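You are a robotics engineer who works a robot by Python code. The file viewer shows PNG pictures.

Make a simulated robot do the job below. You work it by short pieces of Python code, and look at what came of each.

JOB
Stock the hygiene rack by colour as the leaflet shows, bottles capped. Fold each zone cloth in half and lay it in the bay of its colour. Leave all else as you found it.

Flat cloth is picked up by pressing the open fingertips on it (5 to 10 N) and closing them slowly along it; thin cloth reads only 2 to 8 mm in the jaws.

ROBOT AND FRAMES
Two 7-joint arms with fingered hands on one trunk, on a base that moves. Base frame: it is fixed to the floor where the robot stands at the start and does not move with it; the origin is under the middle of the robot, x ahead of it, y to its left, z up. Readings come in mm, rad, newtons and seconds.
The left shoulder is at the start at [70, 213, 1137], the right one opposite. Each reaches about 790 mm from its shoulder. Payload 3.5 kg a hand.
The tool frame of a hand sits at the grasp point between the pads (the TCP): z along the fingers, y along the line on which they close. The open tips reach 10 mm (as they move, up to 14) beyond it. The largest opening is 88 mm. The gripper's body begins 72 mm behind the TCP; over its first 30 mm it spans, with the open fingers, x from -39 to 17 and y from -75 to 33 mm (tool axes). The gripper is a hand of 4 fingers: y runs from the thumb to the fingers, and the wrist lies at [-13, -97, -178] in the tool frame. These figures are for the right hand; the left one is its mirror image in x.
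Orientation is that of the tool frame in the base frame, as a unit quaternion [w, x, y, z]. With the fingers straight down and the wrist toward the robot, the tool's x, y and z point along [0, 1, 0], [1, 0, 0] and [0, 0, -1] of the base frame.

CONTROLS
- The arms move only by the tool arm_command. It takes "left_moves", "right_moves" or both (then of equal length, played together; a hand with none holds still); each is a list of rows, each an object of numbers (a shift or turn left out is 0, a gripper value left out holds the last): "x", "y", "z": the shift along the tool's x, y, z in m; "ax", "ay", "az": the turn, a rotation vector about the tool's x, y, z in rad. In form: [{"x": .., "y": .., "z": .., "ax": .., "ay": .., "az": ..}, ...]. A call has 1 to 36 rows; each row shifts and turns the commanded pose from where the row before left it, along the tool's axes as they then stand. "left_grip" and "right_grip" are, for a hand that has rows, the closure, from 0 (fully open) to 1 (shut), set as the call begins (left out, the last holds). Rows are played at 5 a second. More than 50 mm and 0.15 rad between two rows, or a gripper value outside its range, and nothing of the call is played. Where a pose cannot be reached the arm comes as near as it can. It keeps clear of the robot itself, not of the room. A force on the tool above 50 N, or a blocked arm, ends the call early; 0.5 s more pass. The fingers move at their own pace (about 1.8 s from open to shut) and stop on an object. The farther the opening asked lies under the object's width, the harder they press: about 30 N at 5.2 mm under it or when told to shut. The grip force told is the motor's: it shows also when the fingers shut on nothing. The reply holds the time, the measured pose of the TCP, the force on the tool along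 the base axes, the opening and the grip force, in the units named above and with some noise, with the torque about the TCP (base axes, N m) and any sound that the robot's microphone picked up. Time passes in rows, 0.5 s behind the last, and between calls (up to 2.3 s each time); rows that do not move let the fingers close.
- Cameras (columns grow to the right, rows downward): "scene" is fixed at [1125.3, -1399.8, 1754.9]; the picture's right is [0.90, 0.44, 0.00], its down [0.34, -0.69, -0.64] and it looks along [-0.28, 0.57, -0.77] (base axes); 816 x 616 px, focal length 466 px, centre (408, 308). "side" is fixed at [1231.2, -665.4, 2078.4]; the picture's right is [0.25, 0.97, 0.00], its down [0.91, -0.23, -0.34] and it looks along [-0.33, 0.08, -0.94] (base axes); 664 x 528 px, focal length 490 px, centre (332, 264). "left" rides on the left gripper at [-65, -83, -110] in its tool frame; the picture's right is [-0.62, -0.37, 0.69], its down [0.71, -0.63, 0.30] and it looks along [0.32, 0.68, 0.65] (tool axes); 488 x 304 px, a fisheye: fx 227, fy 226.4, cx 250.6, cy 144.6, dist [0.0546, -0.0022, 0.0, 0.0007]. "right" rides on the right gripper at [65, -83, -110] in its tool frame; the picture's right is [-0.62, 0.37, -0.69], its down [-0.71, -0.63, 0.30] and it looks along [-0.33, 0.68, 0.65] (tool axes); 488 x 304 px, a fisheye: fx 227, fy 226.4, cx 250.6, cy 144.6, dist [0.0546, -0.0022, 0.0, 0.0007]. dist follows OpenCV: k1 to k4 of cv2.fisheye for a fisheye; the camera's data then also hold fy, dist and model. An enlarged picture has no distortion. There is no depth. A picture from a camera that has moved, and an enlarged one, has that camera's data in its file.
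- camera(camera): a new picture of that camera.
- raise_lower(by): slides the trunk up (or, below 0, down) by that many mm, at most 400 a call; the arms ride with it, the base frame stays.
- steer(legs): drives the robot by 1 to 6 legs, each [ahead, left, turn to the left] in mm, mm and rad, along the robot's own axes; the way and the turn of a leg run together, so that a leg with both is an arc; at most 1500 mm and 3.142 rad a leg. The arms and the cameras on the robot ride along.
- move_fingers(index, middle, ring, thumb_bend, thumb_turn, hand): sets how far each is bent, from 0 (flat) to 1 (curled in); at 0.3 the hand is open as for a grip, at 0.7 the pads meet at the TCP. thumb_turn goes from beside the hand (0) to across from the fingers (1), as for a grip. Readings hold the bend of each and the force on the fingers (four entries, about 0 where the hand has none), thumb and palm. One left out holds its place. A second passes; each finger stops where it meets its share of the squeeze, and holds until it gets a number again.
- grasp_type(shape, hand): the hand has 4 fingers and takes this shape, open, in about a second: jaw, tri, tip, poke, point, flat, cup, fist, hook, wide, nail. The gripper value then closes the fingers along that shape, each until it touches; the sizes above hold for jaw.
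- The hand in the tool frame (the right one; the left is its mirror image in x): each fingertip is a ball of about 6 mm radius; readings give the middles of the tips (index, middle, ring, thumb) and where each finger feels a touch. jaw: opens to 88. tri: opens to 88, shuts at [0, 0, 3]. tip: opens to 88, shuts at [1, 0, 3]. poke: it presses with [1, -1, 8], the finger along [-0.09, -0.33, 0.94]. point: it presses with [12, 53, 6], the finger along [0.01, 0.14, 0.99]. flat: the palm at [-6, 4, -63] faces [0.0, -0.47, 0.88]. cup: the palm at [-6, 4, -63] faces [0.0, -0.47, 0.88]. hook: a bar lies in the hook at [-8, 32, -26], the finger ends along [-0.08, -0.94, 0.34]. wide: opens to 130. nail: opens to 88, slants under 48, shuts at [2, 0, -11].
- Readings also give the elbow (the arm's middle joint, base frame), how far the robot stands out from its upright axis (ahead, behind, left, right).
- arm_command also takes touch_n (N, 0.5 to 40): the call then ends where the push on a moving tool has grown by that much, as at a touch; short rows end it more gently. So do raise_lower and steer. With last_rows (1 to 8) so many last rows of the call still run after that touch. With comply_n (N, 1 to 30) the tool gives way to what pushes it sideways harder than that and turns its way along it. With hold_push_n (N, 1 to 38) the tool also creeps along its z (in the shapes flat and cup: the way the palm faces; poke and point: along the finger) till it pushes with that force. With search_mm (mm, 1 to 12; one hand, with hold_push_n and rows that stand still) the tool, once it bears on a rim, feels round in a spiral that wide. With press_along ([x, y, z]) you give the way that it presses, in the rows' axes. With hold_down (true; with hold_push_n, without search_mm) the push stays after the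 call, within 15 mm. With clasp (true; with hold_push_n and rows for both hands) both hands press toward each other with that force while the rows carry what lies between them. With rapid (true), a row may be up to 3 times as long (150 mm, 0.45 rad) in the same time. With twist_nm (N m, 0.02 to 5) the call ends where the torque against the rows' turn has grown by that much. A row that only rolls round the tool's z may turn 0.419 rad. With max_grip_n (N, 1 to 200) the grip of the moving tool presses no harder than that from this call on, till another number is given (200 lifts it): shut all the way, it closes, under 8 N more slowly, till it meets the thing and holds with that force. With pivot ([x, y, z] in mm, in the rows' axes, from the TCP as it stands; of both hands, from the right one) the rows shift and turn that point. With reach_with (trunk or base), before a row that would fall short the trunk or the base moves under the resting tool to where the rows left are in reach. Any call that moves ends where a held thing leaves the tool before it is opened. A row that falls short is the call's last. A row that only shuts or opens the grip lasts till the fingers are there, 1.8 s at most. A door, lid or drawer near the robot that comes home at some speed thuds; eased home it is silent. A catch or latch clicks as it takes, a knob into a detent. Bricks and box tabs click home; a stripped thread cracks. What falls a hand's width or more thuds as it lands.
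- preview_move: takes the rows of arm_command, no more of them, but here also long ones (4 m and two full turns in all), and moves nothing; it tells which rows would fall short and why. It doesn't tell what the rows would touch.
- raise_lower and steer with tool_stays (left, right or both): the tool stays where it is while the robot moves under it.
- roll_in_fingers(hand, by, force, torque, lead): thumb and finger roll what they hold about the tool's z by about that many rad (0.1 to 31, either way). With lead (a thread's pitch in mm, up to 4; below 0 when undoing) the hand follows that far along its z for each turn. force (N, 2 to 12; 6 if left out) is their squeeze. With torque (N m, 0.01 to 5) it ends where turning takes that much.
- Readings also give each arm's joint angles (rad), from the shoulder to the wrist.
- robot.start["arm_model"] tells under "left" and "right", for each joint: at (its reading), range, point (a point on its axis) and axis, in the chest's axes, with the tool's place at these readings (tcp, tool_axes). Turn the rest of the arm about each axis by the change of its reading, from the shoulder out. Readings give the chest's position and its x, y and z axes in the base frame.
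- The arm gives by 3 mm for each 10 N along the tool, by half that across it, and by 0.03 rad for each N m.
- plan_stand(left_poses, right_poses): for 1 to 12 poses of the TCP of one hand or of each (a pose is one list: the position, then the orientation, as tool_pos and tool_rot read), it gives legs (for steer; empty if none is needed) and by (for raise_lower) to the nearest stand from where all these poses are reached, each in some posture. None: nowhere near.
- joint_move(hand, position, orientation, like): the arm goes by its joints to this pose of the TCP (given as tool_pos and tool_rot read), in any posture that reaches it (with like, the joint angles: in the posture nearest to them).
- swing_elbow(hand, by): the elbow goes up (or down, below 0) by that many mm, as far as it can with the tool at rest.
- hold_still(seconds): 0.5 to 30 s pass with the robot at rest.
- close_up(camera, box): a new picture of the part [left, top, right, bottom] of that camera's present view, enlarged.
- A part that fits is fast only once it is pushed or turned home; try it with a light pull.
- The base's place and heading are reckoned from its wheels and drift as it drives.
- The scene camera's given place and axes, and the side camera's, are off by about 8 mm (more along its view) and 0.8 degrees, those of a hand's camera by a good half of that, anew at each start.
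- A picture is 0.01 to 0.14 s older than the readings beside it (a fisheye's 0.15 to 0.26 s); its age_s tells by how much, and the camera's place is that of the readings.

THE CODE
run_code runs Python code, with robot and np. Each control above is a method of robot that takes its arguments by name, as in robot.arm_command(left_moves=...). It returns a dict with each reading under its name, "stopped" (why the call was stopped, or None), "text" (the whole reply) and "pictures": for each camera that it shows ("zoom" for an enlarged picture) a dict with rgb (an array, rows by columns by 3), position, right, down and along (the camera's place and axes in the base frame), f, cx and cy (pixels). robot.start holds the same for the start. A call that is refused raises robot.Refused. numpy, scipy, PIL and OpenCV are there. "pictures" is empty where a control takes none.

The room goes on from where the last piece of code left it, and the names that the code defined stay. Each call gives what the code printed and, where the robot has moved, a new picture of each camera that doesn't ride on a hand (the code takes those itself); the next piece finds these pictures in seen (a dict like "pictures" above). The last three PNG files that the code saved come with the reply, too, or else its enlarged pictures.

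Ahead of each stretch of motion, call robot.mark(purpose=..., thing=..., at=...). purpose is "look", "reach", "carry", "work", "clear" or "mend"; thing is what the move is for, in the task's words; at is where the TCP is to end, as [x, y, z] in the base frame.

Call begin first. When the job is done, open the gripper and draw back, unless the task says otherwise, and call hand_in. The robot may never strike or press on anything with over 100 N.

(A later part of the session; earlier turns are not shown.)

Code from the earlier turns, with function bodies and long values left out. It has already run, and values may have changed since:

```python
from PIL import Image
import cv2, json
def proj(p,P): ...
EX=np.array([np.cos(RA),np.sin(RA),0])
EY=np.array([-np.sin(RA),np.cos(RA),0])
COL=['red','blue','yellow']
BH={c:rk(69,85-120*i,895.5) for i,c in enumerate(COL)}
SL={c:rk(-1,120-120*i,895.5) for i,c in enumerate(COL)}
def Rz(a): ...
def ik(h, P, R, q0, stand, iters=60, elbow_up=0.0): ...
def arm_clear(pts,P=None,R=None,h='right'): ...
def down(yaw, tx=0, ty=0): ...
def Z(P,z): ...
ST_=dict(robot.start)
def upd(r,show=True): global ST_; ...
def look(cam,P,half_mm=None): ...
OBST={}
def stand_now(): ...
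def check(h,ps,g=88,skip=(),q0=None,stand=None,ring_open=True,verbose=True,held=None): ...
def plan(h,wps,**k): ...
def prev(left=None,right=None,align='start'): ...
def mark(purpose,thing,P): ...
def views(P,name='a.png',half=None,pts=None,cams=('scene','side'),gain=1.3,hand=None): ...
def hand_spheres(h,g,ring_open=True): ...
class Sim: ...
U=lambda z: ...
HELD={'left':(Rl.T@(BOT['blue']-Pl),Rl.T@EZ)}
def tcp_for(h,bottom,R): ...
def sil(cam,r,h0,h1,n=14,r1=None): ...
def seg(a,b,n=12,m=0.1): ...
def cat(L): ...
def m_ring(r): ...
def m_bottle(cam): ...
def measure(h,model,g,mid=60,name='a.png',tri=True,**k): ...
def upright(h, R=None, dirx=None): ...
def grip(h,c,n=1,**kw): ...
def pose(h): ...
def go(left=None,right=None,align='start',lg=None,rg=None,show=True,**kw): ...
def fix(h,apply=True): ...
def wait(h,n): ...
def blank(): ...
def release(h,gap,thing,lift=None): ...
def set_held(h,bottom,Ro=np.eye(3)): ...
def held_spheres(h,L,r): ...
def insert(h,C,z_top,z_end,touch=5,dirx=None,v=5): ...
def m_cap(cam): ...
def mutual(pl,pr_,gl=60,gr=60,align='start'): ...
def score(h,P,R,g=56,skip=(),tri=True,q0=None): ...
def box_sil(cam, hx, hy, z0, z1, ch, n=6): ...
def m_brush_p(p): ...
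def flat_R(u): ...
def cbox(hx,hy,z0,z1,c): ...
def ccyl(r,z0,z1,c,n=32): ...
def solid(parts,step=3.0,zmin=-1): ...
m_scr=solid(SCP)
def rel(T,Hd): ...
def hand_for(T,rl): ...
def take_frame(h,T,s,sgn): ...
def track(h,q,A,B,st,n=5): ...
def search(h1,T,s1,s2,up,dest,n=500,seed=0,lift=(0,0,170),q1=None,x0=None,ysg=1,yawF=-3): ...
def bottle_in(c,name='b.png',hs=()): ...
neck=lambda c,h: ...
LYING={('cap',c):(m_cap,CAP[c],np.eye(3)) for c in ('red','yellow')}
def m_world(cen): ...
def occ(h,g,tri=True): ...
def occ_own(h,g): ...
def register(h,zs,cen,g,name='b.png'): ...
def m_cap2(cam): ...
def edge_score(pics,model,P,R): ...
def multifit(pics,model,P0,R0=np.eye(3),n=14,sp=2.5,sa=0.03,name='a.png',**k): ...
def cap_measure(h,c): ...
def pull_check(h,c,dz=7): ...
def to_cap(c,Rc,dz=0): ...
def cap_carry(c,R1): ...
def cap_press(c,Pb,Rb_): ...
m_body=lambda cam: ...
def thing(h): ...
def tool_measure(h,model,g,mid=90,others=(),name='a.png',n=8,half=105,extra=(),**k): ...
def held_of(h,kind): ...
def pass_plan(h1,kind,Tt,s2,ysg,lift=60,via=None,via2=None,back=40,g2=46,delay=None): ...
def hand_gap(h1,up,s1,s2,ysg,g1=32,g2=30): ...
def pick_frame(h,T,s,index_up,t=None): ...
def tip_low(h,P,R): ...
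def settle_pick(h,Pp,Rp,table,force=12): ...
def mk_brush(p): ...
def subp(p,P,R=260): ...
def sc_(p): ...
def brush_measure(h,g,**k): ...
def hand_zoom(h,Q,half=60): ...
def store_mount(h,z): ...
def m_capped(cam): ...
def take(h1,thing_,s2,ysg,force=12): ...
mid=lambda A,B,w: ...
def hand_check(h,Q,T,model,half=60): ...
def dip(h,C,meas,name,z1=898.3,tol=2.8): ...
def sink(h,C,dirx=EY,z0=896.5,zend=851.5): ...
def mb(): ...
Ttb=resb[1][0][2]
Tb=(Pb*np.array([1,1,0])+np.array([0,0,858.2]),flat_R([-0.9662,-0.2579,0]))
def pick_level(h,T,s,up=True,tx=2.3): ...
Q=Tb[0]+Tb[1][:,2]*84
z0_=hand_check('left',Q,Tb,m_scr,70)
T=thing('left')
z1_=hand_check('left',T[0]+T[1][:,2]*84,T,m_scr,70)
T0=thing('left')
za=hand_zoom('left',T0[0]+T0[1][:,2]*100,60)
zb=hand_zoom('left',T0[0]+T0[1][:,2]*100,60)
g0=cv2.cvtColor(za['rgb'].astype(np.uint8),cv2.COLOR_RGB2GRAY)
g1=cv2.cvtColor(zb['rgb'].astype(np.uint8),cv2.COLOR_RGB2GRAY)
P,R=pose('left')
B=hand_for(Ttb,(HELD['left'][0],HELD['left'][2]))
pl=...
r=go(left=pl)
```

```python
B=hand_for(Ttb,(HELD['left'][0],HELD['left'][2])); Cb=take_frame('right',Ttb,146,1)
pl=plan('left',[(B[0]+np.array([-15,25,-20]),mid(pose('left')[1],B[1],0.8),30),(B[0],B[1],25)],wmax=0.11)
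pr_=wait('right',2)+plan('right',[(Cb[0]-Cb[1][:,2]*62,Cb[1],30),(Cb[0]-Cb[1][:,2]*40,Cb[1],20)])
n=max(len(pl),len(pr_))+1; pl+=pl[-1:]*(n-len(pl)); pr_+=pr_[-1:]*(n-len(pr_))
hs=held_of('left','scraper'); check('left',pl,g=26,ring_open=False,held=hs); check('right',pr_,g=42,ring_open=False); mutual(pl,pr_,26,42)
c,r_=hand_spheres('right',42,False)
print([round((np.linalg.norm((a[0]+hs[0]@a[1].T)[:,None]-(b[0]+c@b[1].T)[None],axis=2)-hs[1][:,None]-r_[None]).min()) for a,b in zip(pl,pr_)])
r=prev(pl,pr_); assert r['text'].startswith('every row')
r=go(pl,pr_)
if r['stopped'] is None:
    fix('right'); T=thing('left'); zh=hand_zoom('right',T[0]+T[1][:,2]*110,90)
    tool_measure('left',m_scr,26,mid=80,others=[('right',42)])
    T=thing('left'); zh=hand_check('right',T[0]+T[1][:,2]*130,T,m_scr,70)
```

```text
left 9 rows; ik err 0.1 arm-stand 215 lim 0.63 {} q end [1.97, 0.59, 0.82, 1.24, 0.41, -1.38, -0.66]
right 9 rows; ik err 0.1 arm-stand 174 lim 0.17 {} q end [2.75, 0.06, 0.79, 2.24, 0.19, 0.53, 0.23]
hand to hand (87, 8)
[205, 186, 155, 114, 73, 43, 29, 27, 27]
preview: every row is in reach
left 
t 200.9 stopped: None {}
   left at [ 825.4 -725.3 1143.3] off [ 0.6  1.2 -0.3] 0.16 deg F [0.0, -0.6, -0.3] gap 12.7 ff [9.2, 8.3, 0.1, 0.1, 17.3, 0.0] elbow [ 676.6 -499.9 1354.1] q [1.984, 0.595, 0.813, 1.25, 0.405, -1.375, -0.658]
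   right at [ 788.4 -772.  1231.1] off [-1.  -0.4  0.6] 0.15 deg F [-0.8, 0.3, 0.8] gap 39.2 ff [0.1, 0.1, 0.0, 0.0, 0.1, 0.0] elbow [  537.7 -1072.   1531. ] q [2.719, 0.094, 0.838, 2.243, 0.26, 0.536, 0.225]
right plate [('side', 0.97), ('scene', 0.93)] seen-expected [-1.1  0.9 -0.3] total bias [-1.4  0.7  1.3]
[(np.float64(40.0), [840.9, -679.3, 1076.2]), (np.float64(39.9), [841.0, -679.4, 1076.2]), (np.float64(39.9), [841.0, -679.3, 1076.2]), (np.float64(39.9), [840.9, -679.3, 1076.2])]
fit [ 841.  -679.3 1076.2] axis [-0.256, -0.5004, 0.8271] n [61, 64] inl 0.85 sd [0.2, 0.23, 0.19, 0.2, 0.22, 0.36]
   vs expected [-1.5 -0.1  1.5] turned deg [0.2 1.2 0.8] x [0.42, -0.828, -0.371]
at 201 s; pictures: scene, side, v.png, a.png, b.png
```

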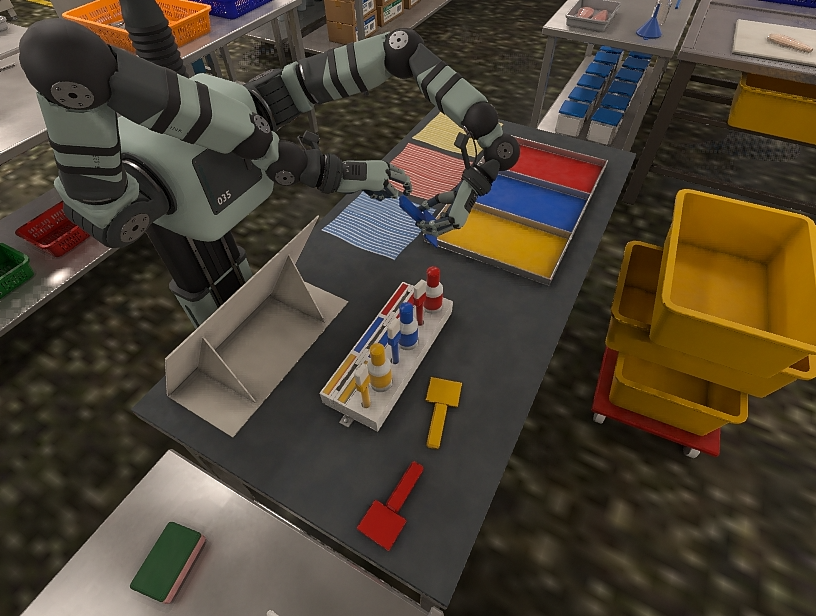

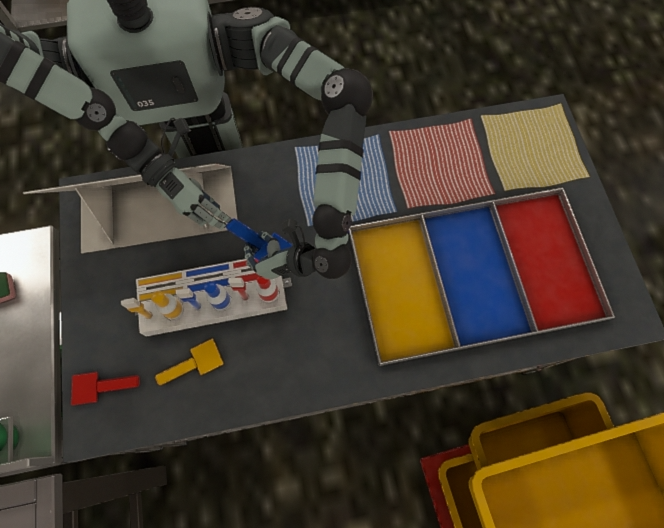

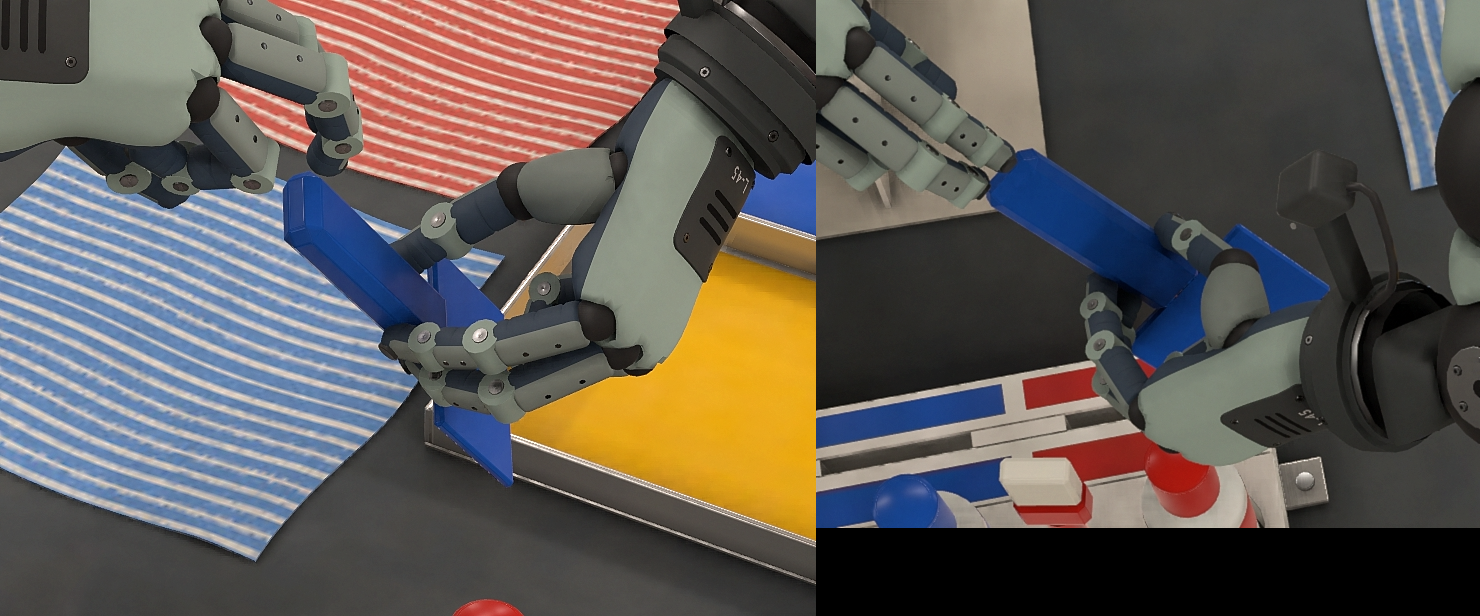

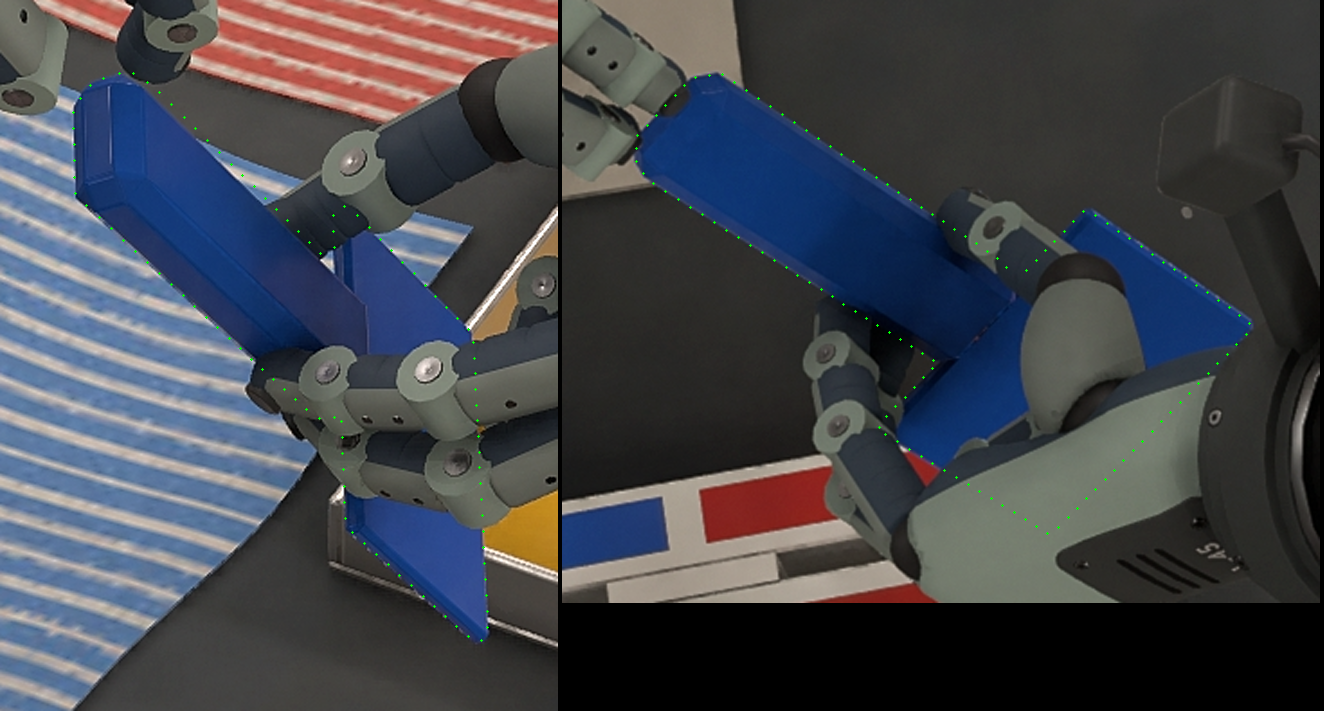

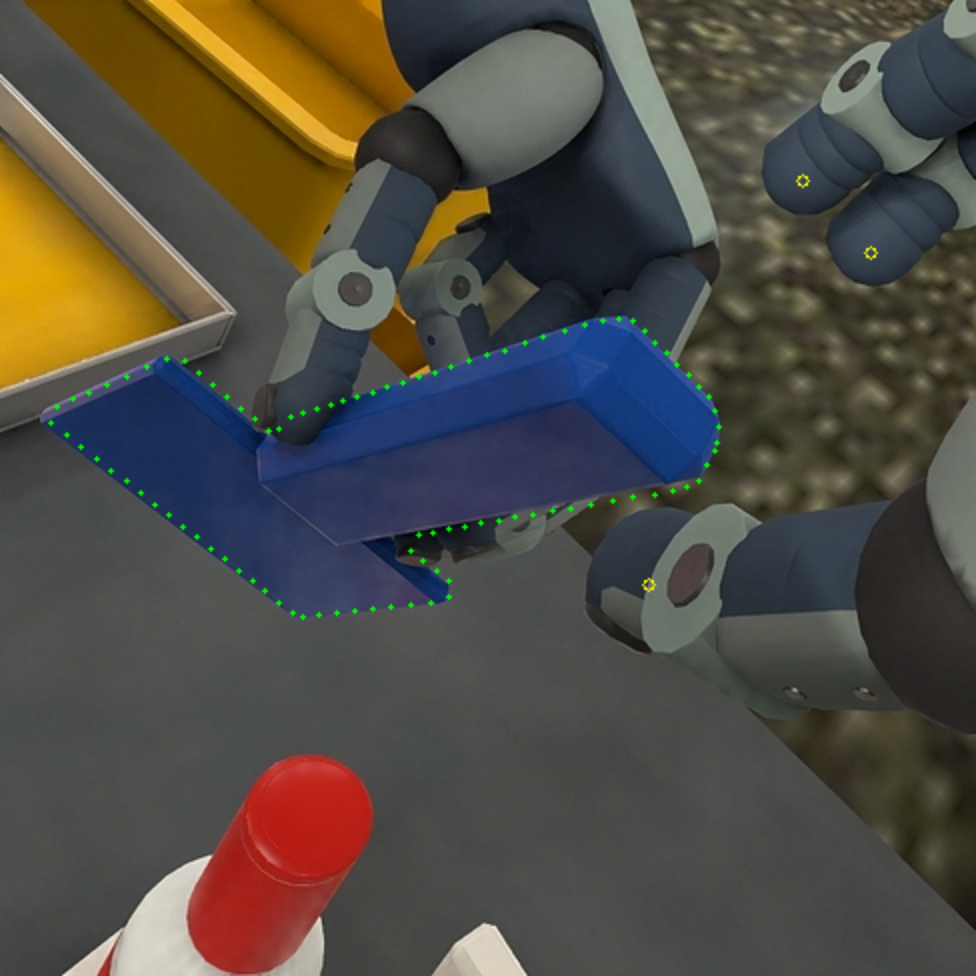

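```python
take('left','blue scraper',143,1,force=15)
T=thing('right'); views(T[0]+T[1][:,2]*130,half=80); zh=hand_check('right',T[0]+T[1][:,2]*130,T,m_scr)
```

```text
preview: every row is in reach
right 
t 202.5 stopped: None {}
   right at [ 804.4 -751.8 1197.5] off [-0.4  0.9  0.3] 0.11 deg F [0.0, -0.2, 0.6] gap 39.2 ff [0.1, 0.1, 0.1, 0.1, 0.0, 0.0] elbow [  576.2 -1054.8  1511.2] q [2.59, 0.019, 0.815, 2.155, 0.215, 0.585, 0.173]
t 204.4 stopped: None {}
   right at [ 804.3 -751.7 1197.6] off [-0.1  0.5  0.3] 0.15 deg F [-0.6, 0.8, -0.3] gap 6.0 ff [8.5, 6.2, 0.0, 0.0, 14.7, 0.1] elbow [  576.2 -1054.8  1511.2] q [2.59, 0.019, 0.815, 2.154, 0.215, 0.586, 0.175]
   touch [[7.9, 5.8, 4.0], [-8.2, 6.0, 2.7], None, [0.3, -8.1, 2.9]] tips [[8.0, 8.6, 4.6], [-7.9, 9.2, 2.8], [-21.3, -5.3, -50.2], [0.4, -11.8, 3.1]] giver [9.0, 8.4, 0.1, 0.0, 16.7, 0.0] [-0.3, -1.3, 0.3]
at 204 s; pictures: scene, side, a.png, b.png
```

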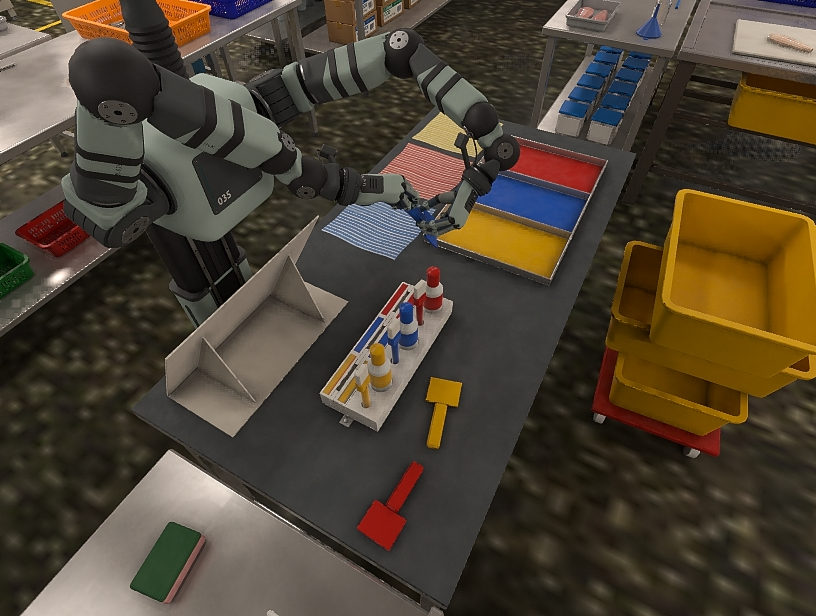

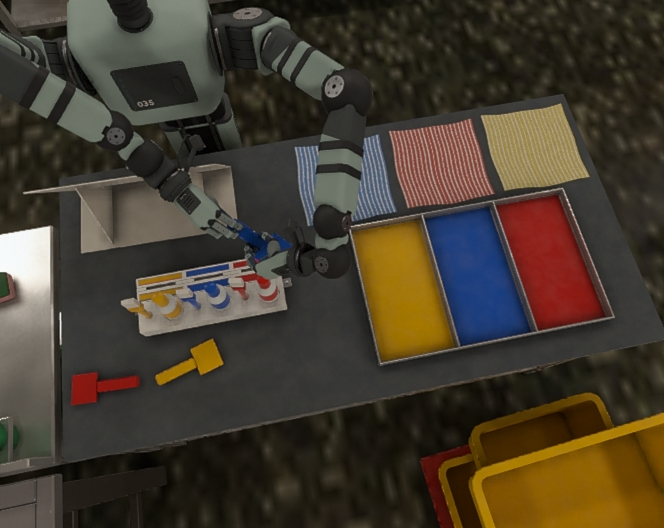

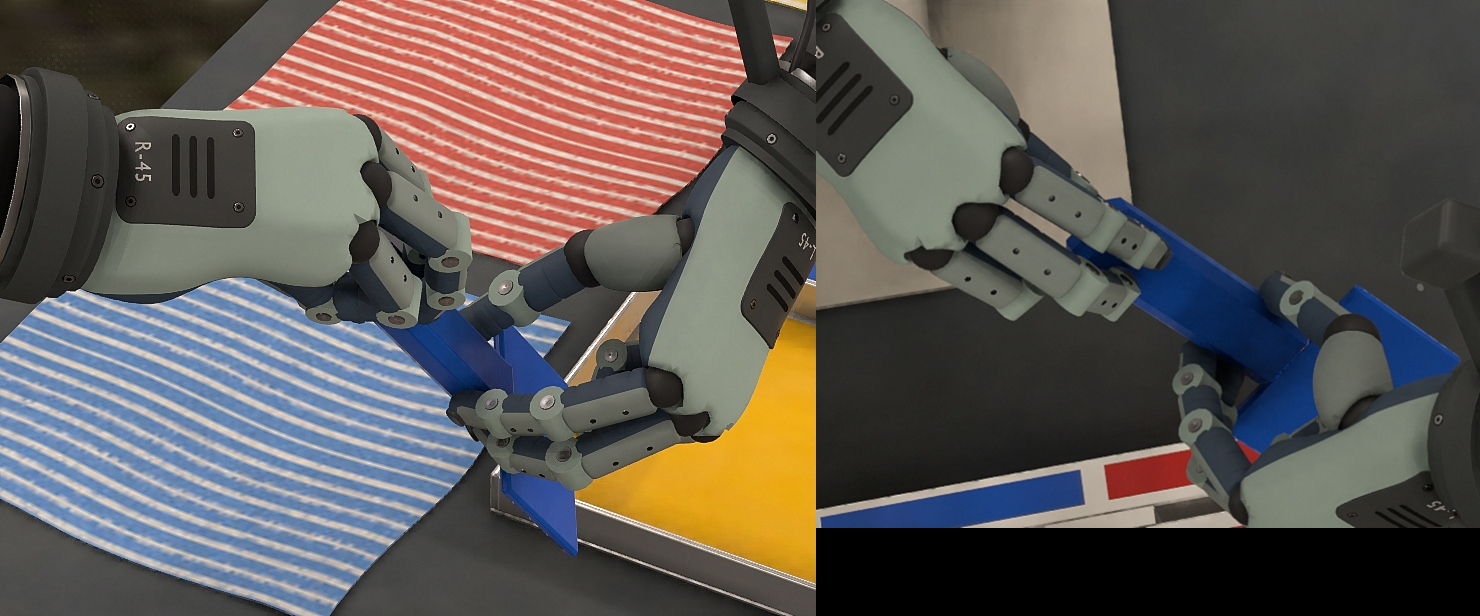

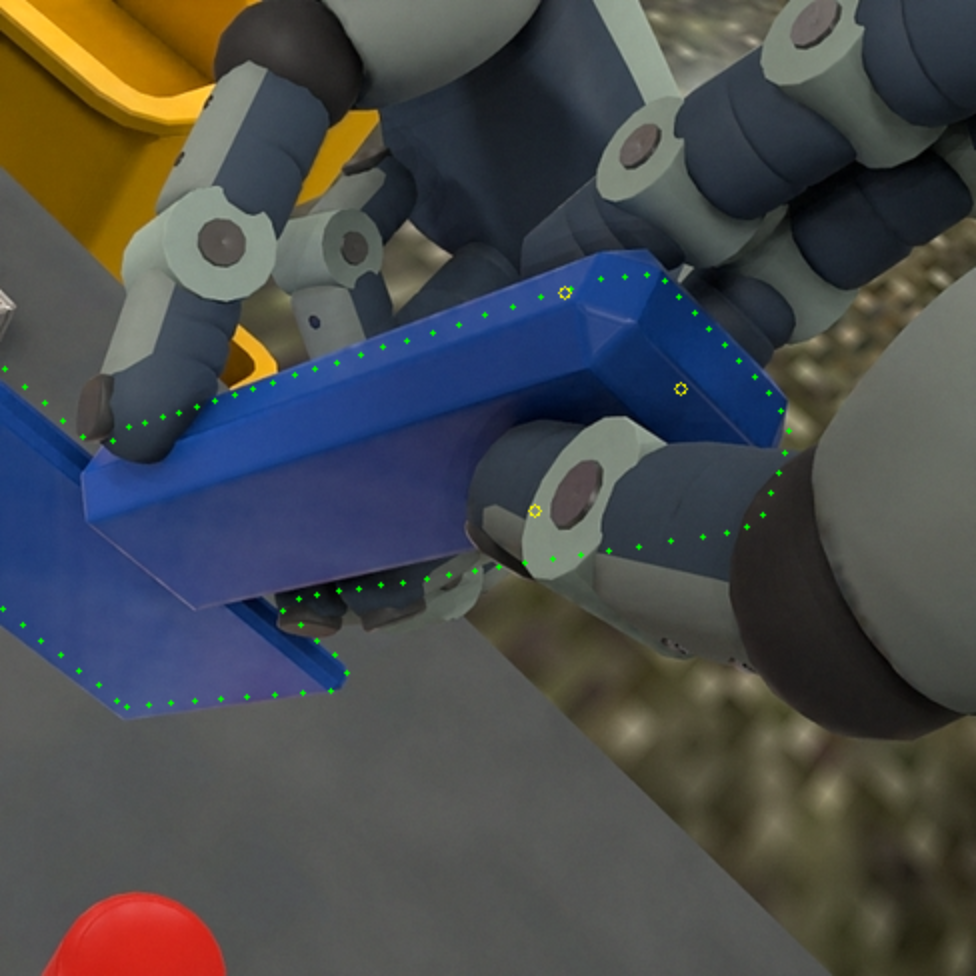

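```python
r=release('left',46,'blue scraper')
print(ST_['right_finger forces'],ST_['right_finger_gap'])
T=thing('right'); zh=hand_zoom('right',T[0]+T[1][:,2]*90,100)
tool_measure('right',m_scr,16,mid=80,others=[('left',46)],extra=[zh])
# wrist size check
st=stand_now(); ims=[]
for h in ('left','right'):
    P,R=pose(h); q,e,pts=ik(h,P,R,ST_[h+'_joint angles'],st); print(h,np.round((pts-P)@R).tolist())
    for cam in ('scene','side'):
        z=look(cam,pts[5],110); im=np.clip(z['rgb']*1.8,0,255).astype(np.uint8)
        for k in (4,5,6):
            uv=proj(z,pts[k]); d=(pts[k]-z['position'])@z['along']; cv2.circle(im,(int(uv[0]),int(uv[1])),int(z['f']*40/d),(0,255,0) if k==6 else (255,255,0) if k==5 else (255,0,0),1); cv2.circle(im,(int(uv[0]),int(uv[1])),2,(0,255,0),-1)
        ims.append(cv2.copyMakeBorder(im,0,616-im.shape[0],0,816-im.shape[1],cv2.BORDER_CONSTANT))
Image.fromarray(np.vstack([np.hstack(ims[:2]),np.hstack(ims[2:])])).save('b.png')
```

```text
t 206.0 stopped: None {}
   left at [ 825.9 -724.6 1142.9] off [ 0.4  0.4 -0.1] 0.03 deg F [-1.1, -0.3, 0.6] gap 46.7 ff [0.0, 0.1, 0.0, 0.1, 0.0, 0.0] elbow [ 677.2 -498.5 1355.8] q [1.984, 0.597, 0.812, 1.251, 0.405, -1.375, -0.658]
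[8.2, 6.7, 0.0, 0.0, 15.1, 0.0] 6.3
[(np.float64(61.4), [840.4, -684.8, 1071.4]), (np.float64(61.0), [840.4, -684.6, 1071.1]), (np.float64(61.0), [840.4, -684.6, 1071.1]), (np.float64(61.0), [840.4, -684.6, 1071.1])]
fit [ 840.5 -684.6 1071.1] axis [-0.2362, -0.4493, 0.8616] n [54, 57, 89] inl 0.80 sd [0.16, 0.17, 0.18, 0.19, 0.23, 0.35]
   vs expected [-0.5 -5.3 -5.2] turned deg [-3.8  0.6  1.3] x [0.435, -0.842, -0.32]
left [[-184.0, -257.0, 281.0], [-148.0, -309.0, 258.0], [-131.0, -323.0, 172.0], [-87.0, -328.0, -32.0], [-31.0, -150.0, -155.0], [13.0, -97.0, -178.0], [13.0, -64.0, -134.0]]
right [[-2.0, -375.0, -281.0], [-56.0, -395.0, -315.0], [-52.0, -324.0, -368.0], [-36.0, -141.0, -468.0], [-6.0, -102.0, -250.0], [-13.0, -97.0, -178.0], [-13.0, -64.0, -134.0]]
at 206 s; pictures: scene, side, v.png, a.png, b.png
```

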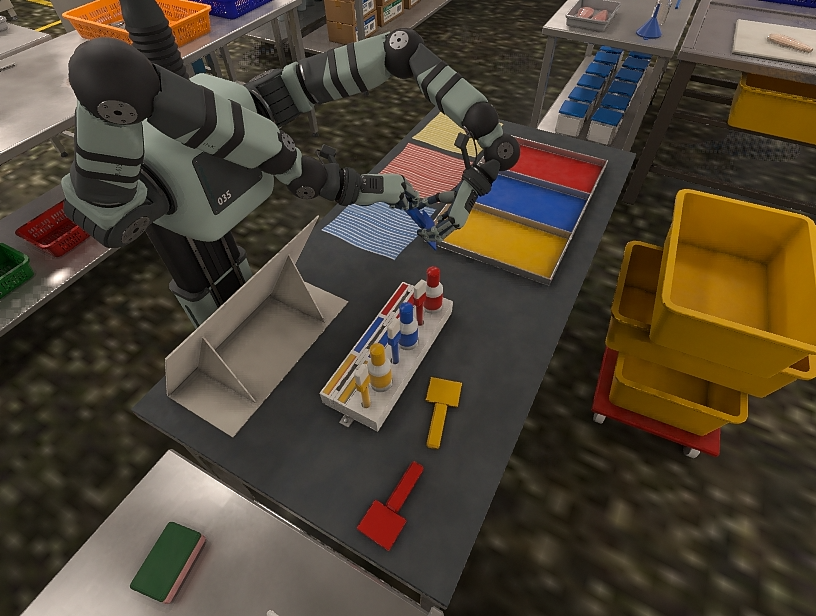

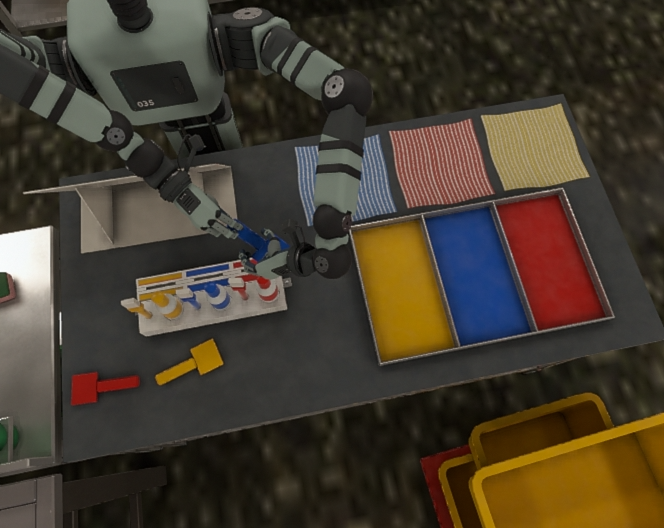

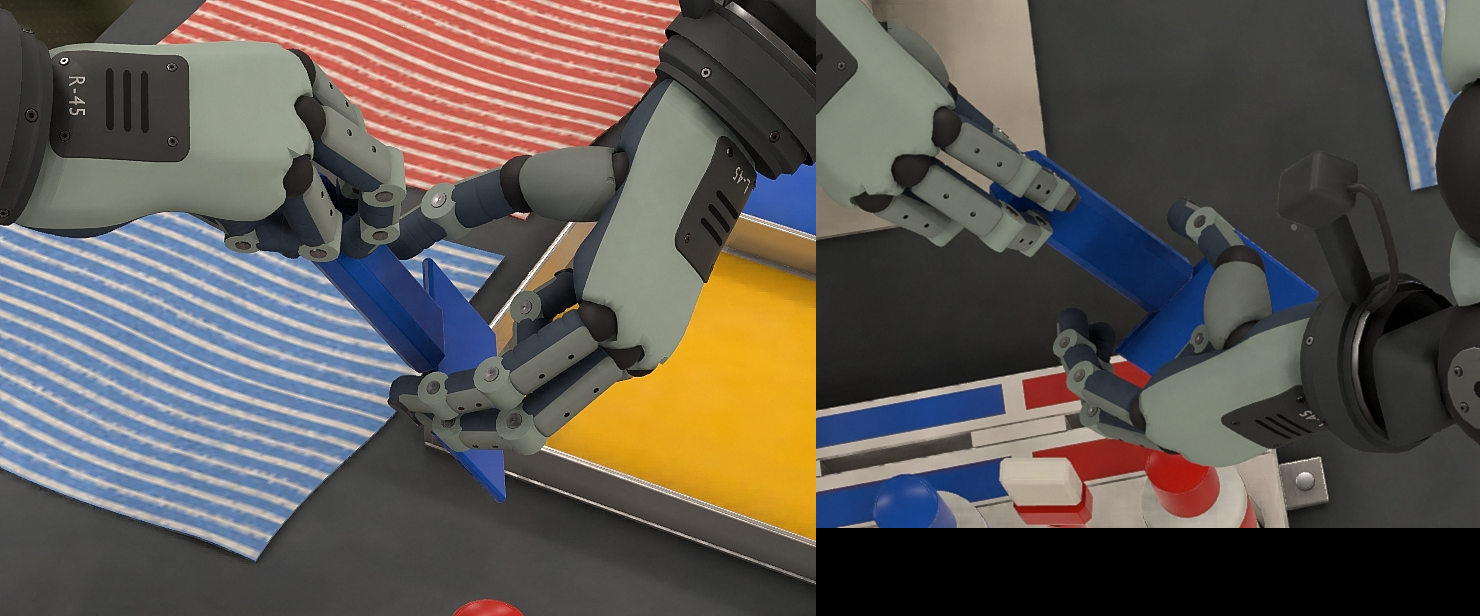

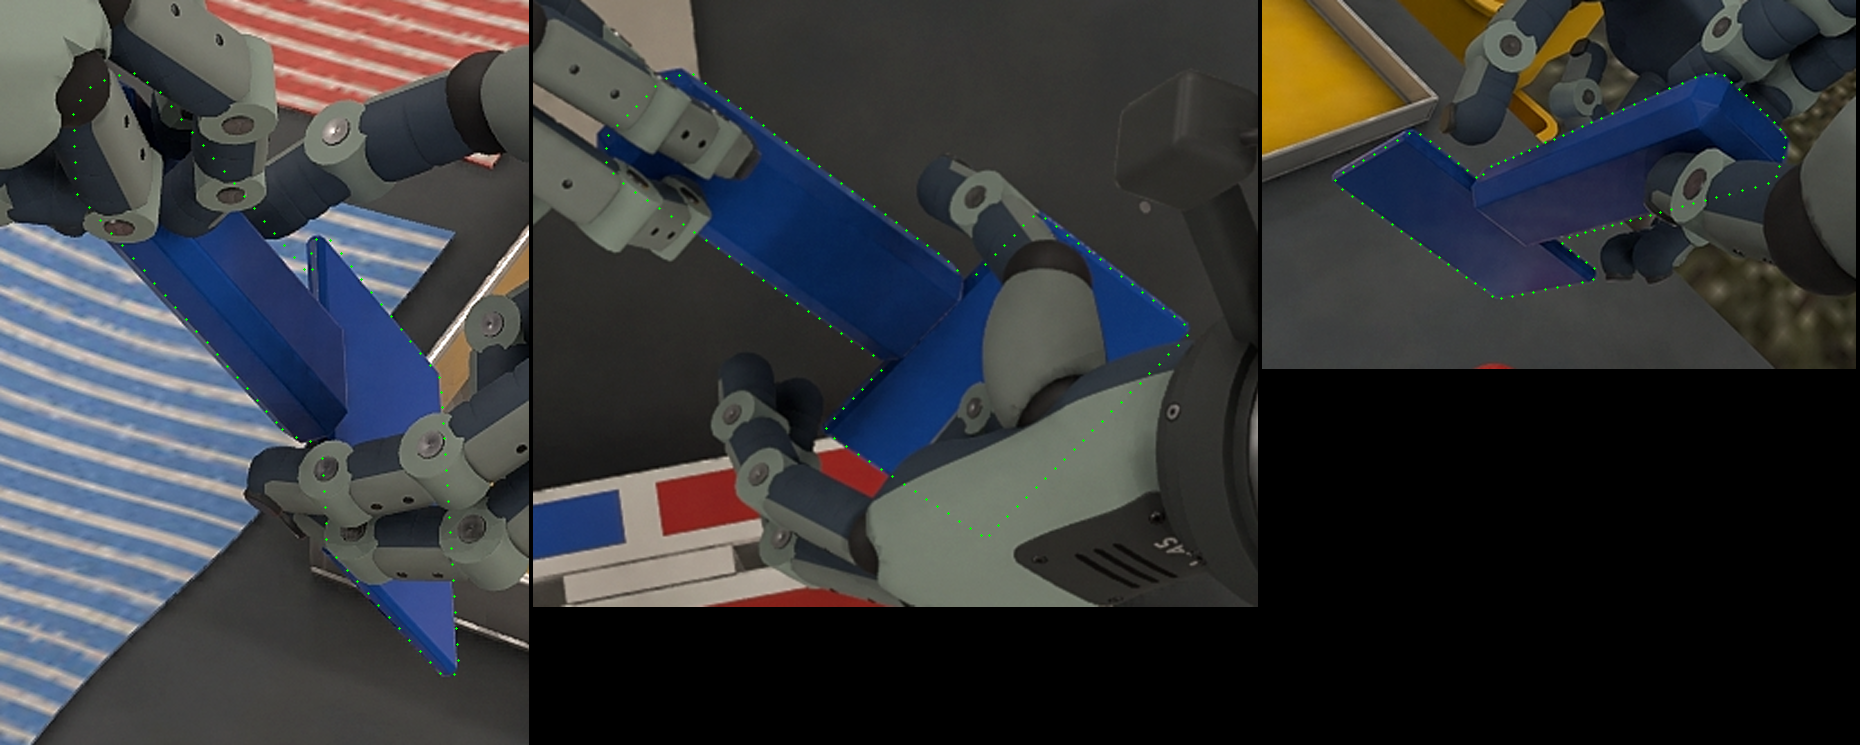

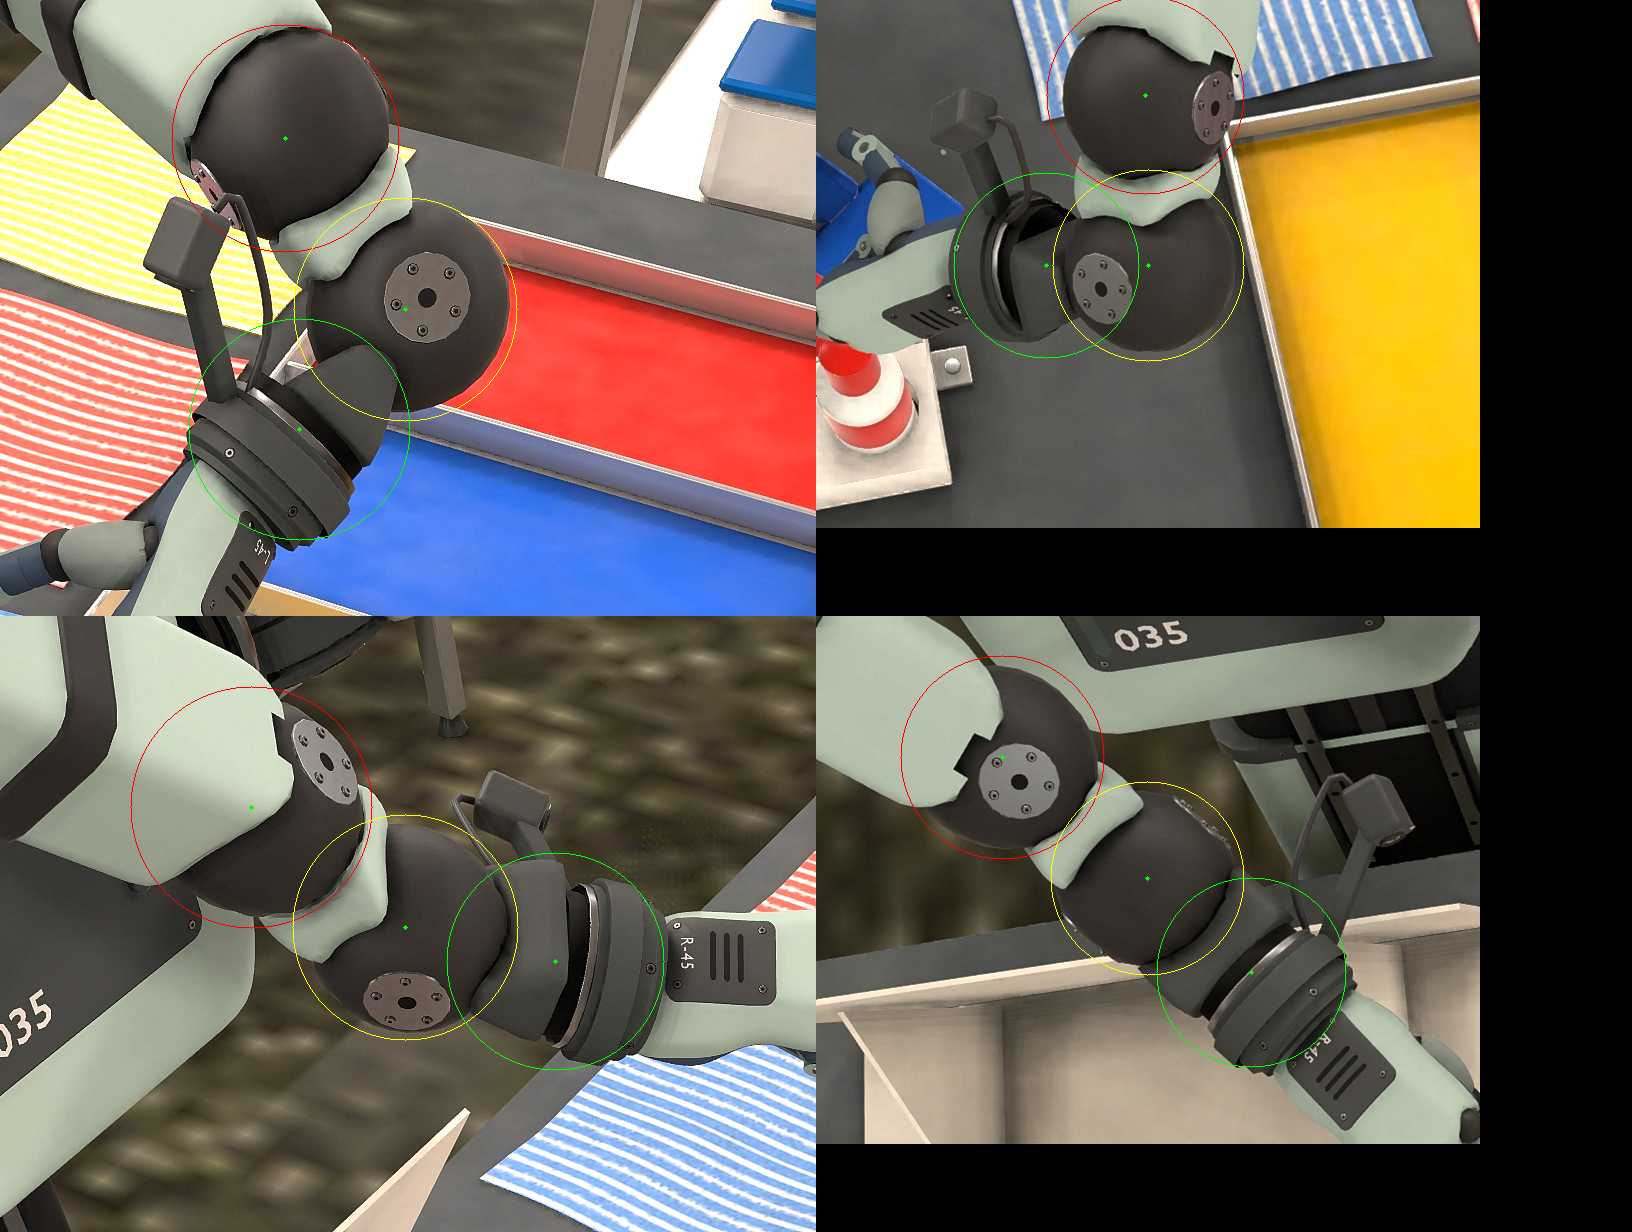

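```python
Tys=LYING[('scraper','yellow')][1:]; Trs=LYING[('scraper','red')][1:]
def tall_dist(X):
    d=[]
    for c in COL:
        q=np.stack([np.abs((X-BH[c])@EX)-9,np.abs((X-BH[c])@EY)-16,X[:,2]-1030],1); d.append(np.linalg.norm(np.maximum(q,0),axis=1))
        for xy,r,z0,z1 in OBST['bottle '+c]: d.append(np.linalg.norm(np.maximum(np.stack([np.linalg.norm(X[:,:2]-xy,axis=1)-r,X[:,2]-z1],1),0),axis=1))
    return np.min(d,0)
def arm_tall(h,P,R,pts):
    c,r=hand_spheres(h,40,False); r=r.copy(); r[-3]=19
    X=np.vstack([P+c@R.T,np.linspace(pts[3],pts[4],8),pts[4:6]]); r=np.r_[r,[44]*8,[37,37]]
    d=tall_dist(X)-r; return d.min(),int(d.argmin())
st=stand_now()
for h,up in (('left',True),('right',False)):
  for dyaw in (0,10,20,30):
    for t in (-8,0,8):
      T2=(Tys[0]+Tys[1][:,2]*86-Rz(np.radians(dyaw))@Tys[1][:,2]*86,Rz(np.radians(dyaw))@Tys[1])
      P,R=pick_frame(h,T2,86,up,t=t); P=P+U(1)
      q,e,pts=ik(h,P,R,[1.9,0.1,0.5 if h=='left' else 0.2,1.3,0.4,0.3,0],st)
      print(h,dyaw,t,'err %.1f'%e,np.round(q,2).tolist(),'tall',np.round(arm_tall(h,P,R,pts),0).tolist(),'stand',round(arm_clear(pts)))
```

```text
left 0 -8 err 16.2 [1.01, -0.37, 2.16, 0.33, 0.11, 0.86, -1.73] tall [-12.0, 33.0] stand -7
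left 0 0 err 59.3 [0.97, -0.37, 2.23, 0.4, -0.05, 1.07, -1.97] tall [-7.0, 33.0] stand -14
left 0 8 err 63.6 [0.93, -0.37, 2.18, 0.48, -0.2, 1.18, -2.15] tall [-2.0, 33.0] stand -23
left 10 -8 err 42.5 [1.07, -0.37, 2.03, 0.3, 0.32, 0.96, -1.31] tall [-11.0, 33.0] stand 2
left 10 0 err 75.1 [0.97, -0.37, 2.2, 0.41, -0.02, 1.19, -1.77] tall [-2.0, 33.0] stand -14
left 10 8 err 85.5 [0.94, -0.37, 2.17, 0.48, -0.15, 1.31, -1.94] tall [1.0, 33.0] stand -21
left 20 -8 err 53.1 [1.07, -0.37, 2.01, 0.33, 0.38, 1.08, -1.1] tall [-9.0, 33.0] stand 2
left 20 0 err 70.5 [0.93, -0.37, 2.16, 0.5, -0.22, 1.27, -1.79] tall [-0.0, 33.0] stand -25
left 20 8 err 105.2 [0.95, -0.37, 2.19, 0.5, -0.08, 1.41, -1.75] tall [6.0, 33.0] stand -20
left 30 -8 err 64.4 [0.93, -0.37, 2.15, 0.48, -0.18, 1.29, -1.52] tall [-5.0, 33.0] stand -25
left 30 0 err 90.0 [0.93, -0.37, 2.17, 0.51, -0.15, 1.39, -1.6] tall [3.0, 33.0] stand -23
left 30 8 err 124.3 [0.95, -0.37, 2.23, 0.51, -0.02, 1.5, -1.58] tall [10.0, 31.0] stand -18
right 0 -8 err 0.0 [1.64, -0.14, 0.2, 1.04, 0.18, 0.07, -0.29] tall [-2.0, 23.0] stand 94
right 0 0 err 0.0 [1.63, -0.05, 0.21, 1.03, 0.04, 0.03, -0.29] tall [3.0, 23.0] stand 93
right 0 8 err 0.0 [1.6, 0.02, 0.23, 0.99, -0.09, -0.03, -0.28] tall [7.0, 23.0] stand 87
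right 10 -8 err 0.0 [1.65, -0.11, 0.14, 1.05, 0.01, 0.05, -0.42] tall [-4.0, 21.0] stand 94
right 10 0 err 0.0 [1.62, -0.03, 0.16, 0.99, -0.11, -0.04, -0.42] tall [5.0, 21.0] stand 89
right 10 8 err 0.0 [1.56, 0.04, 0.19, 0.89, -0.23, -0.16, -0.4] tall [7.0, 21.0] stand 78
right 20 -8 err 0.0 [1.63, -0.08, 0.08, 1.01, -0.16, -0.0, -0.55] tall [-11.0, 21.0] stand 92
right 20 0 err 0.0 [1.58, -0.01, 0.11, 0.9, -0.26, -0.14, -0.53] tall [-5.0, 21.0] stand 81
right 20 8 err 0.1 [1.49, 0.05, 0.16, 0.73, -0.36, -0.31, -0.48] tall [5.0, 21.0] stand 64
right 30 -8 err 0.0 [1.6, -0.06, 0.01, 0.93, -0.32, -0.08, -0.66] tall [-17.0, 21.0] stand 85
right 30 0 err 0.1 [1.52, 0.01, 0.07, 0.75, -0.4, -0.28, -0.62] tall [-4.0, 21.0] stand 69
right 30 8 err 0.1 [1.35, 0.06, 0.21, 0.43, -0.47, -0.55, -0.57] tall [13.0, 21.0] stand 35
at 206 s; pictures: none, as the robot has not moved
```

```python
TILT=0
ny=np.array([0.976,0.217,0]); Tys2=(Tys[0]+ny*15,Tys[1])
resS={}
for c,T,up,q1 in (('yellow',Tys2,False,[1.6,-0.05,0.21,0.95,0.04,0.0,-0.29]),('red',Trs,True,[1.5,0.2,0,0.9,0,0,0])):
    for ysg in (1,-1):
        print(c,'ysg',ysg,hand_gap('right',up,86,143,ysg))
        resS[c,ysg]=search('right',T,86,143,up,SL[c],ysg=ysg,n=500,lift=(0,0,200),q1=q1)
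```

```text
yellow ysg 1 24.7
  pick ([1.58, -0.07, 0.21, 0.91, 0.05, -0.04, -0.29], 82)
  cost 10.70 at [ 734.5 -946.1 1206.8] u [0.97, 0.23, 0.03] n [0.16, -0.76, 0.63] gap 22 q1 [2.27, 0.76, 0.22, 1.92, -1.15, -0.91, -1.28] q2 [1.22, 0.16, 1.77, 0.98, 0.01, -1.55, -0.68] stand 131 114
yellow ysg -1 25.2
  pick ([1.58, -0.07, 0.21, 0.91, 0.05, -0.04, -0.29], 82)
  cost 5.77 at [ 890.3 -951.8 1193.1] u [-0.03, 0.02, 1.0] n [-0.94, 0.34, -0.04] gap 22 q1 [2.2, -0.11, 0.53, 2.18, 1.15, 1.53, -0.82] q2 [2.27, -0.05, 1.21, 1.34, 1.04, -0.15, -0.36] stand 66 210
red ysg 1 42.0
  pick ([1.65, 0.17, -0.02, 1.03, -0.07, 0.03, -0.09], 94)
  cost 5.69 at [ 771.5 -880.7 1215.3] u [-0.04, 0.31, 0.95] n [0.94, -0.31, 0.14] gap 42 q1 [1.72, 0.46, 1.0, 1.22, -0.51, -1.45, 0.27] q2 [2.44, 0.49, 1.34, 2.19, 0.96, 0.06, 0.08] stand 115 210
red ysg -1 44.5
  pick ([1.65, 0.17, -0.02, 1.03, -0.07, 0.03, -0.09], 94)
  cost 6.04 at [ 892.4 -888.  1145.6] u [-0.07, 0.85, 0.52] n [-0.47, -0.49, 0.74] gap 44 q1 [2.41, 0.11, 0.3, 2.14, -0.15, 0.88, 0.13] q2 [2.03, 0.47, 1.3, 1.69, 0.97, -0.15, 1.11] stand 124 215
at 206 s; pictures: none, as the robot has not moved
```

```python
Tty=resS['yellow',-1][0][2]; Cy=take_frame('left',Tty,143,-1); print(Cy[0],np.round(Cy[1],2).tolist())
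P,R=pose('left')
pl=plan('left',[(P-R[:,2]*42,R,22),(np.array([880,-680,1235.]),mid(R,Cy[1],0.5))])
R1=upright('right',down(-3),dirx=EY)
pr_=wait('right',2)+plan('right',[(tcp_for('right',np.array([790,-800,1058.]),R1),mid(pose('right')[1],R1,0.85),32),(tcp_for('right',Z(SL['blue'],1005)+np.array([-4,0,0]),R1),R1,32),(tcp_for('right',Z(SL['blue'],908),R1),R1,26)],wmax=0.12)
n=max(len(pl),len(pr_))+1; pl+=pl[-1:]*(n-len(pl)); pr_+=pr_[-1:]*(n-len(pr_))
hs=held_of('right','scraper')
check('right',pr_,g=16,ring_open=False,held=hs); check('left',pl,g=46,ring_open=False); mutual(pl,pr_,46,16)
c,r_=hand_spheres('left',46,False)
print([round((np.linalg.norm((a[0]+hs[0]@a[1].T)[:,None]-(b[0]+c@b[1].T)[None],axis=2)-hs[1][:,None]-r_[None]).min()) for a,b in zip(pr_,pl)])
r=prev(pl,pr_)
```

```text
[ 888.9 -952.6 1219. ] [[0.34, 0.94, 0.03], [0.94, -0.34, -0.02], [-0.01, 0.04, -1.0]]
right 17 rows; ik err 0.1 arm-stand 86 lim 0.14 {'rack': (12, 16), 'brush red': (28, 5)} q end [2.52, -0.26, 0.73, 2.17, 0.64, 0.25, 0.68]
left 17 rows; ik err 0.1 arm-stand 211 lim 0.49 {} q end [2.45, 0.57, 0.6, 1.36, 0.5, -1.05, -0.7]
hand to hand (50, 0)
[7, 14, 31, 46, 65, 87, 109, 128, 149, 174, 197, 212, 223, 236, 247, 251, 251]
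preview: every row is in reach
left
at 206 s; pictures: scene, side
```

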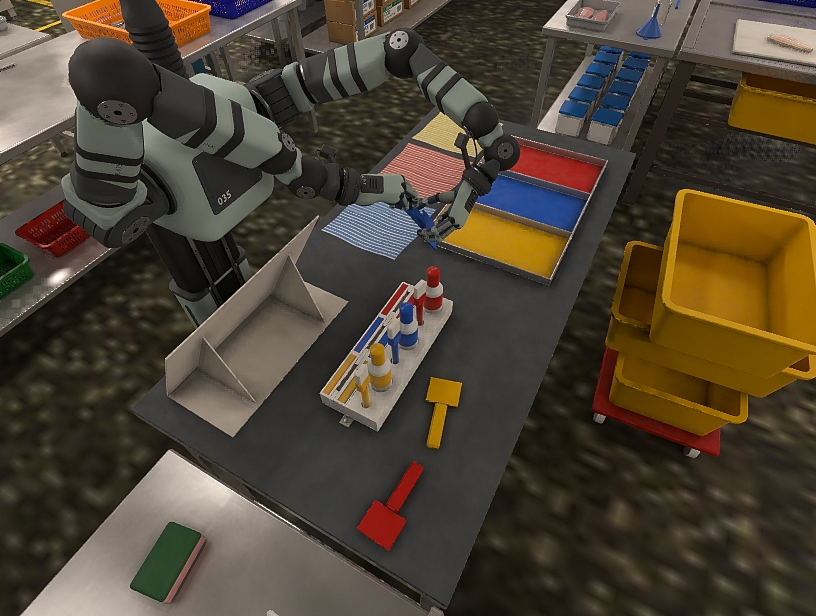

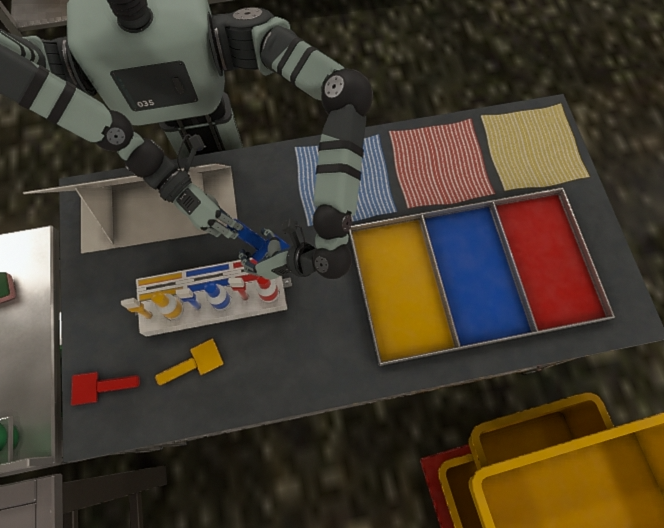

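```python
mark('carry','blue scraper',pr_[-1][0]); r=go(pl,pr_)
def ms(h,C,reg=True):
    T=thing(h); zh=hand_zoom(h,T[0]+T[1][:,2]*50,75)
    if reg:
        zw=hand_zoom(h,C+np.array([30,0,0]),120); zw,zh=register(h,[zw,zh],C,16)
    return tool_measure(h,m_scr,16,mid=60,extra=[zh],half=90)
if r['stopped'] is None: ms('right',SL['blue'])
```

```text
t 210.0 stopped: None {}
   left at [ 879.6 -680.1 1235.2] off [-1.1 -0.2  0.4] 0.49 deg F [-0.2, -0.3, -0.1] gap 46.6 ff [0.0, 0.1, 0.0, 0.1, 0.0, 0.0] elbow [ 620.5 -493.8 1452.8] q [2.445, 0.586, 0.644, 1.372, 0.578, -1.038, -0.745]
   right at [ 778.7 -872.2 1055.5] off [ 0.1 -0.1 -0.5] 0.41 deg F [0.0, 0.3, -0.3] gap 6.3 ff [8.5, 6.7, 0.0, 0.0, 15.2, 0.0] elbow [ 606.6 -992.4 1476.2] q [2.449, -0.195, 0.796, 2.169, 0.764, 0.269, 0.66]
fit [ 778.4 -870.2  896.9] axis [0.0112, 0.0003, 0.9999] n [492, 278] inl 0.91 sd [0.08, 0.06, 0.18, 0.09, 0.1, 0.05]
   camera moved [-0.9 -1.6 -2.3] deg [0.01, -0.64, -0.26]
[(np.float64(72.4), [781.8, -872.6, 908.9]), (np.float64(72.4), [781.8, -872.6, 908.9]), (np.float64(72.4), [781.8, -872.6, 908.9]), (np.float64(72.4), [781.8, -872.6, 908.9])]
fit [ 781.8 -872.7  908.9] axis [-0.0207, -0.0017, 0.9998] n [85, 69, 74] inl 0.77 sd [0.07, 0.14, 0.17, 0.13, 0.12, 0.26]
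   vs expected [ 1.4 -0.3  1.1] turned deg [ 0.2 -1.1 -1.8] x [-0.088, -0.996, -0.003]
at 210 s; pictures: scene, side, b.png, v.png, a.png
```

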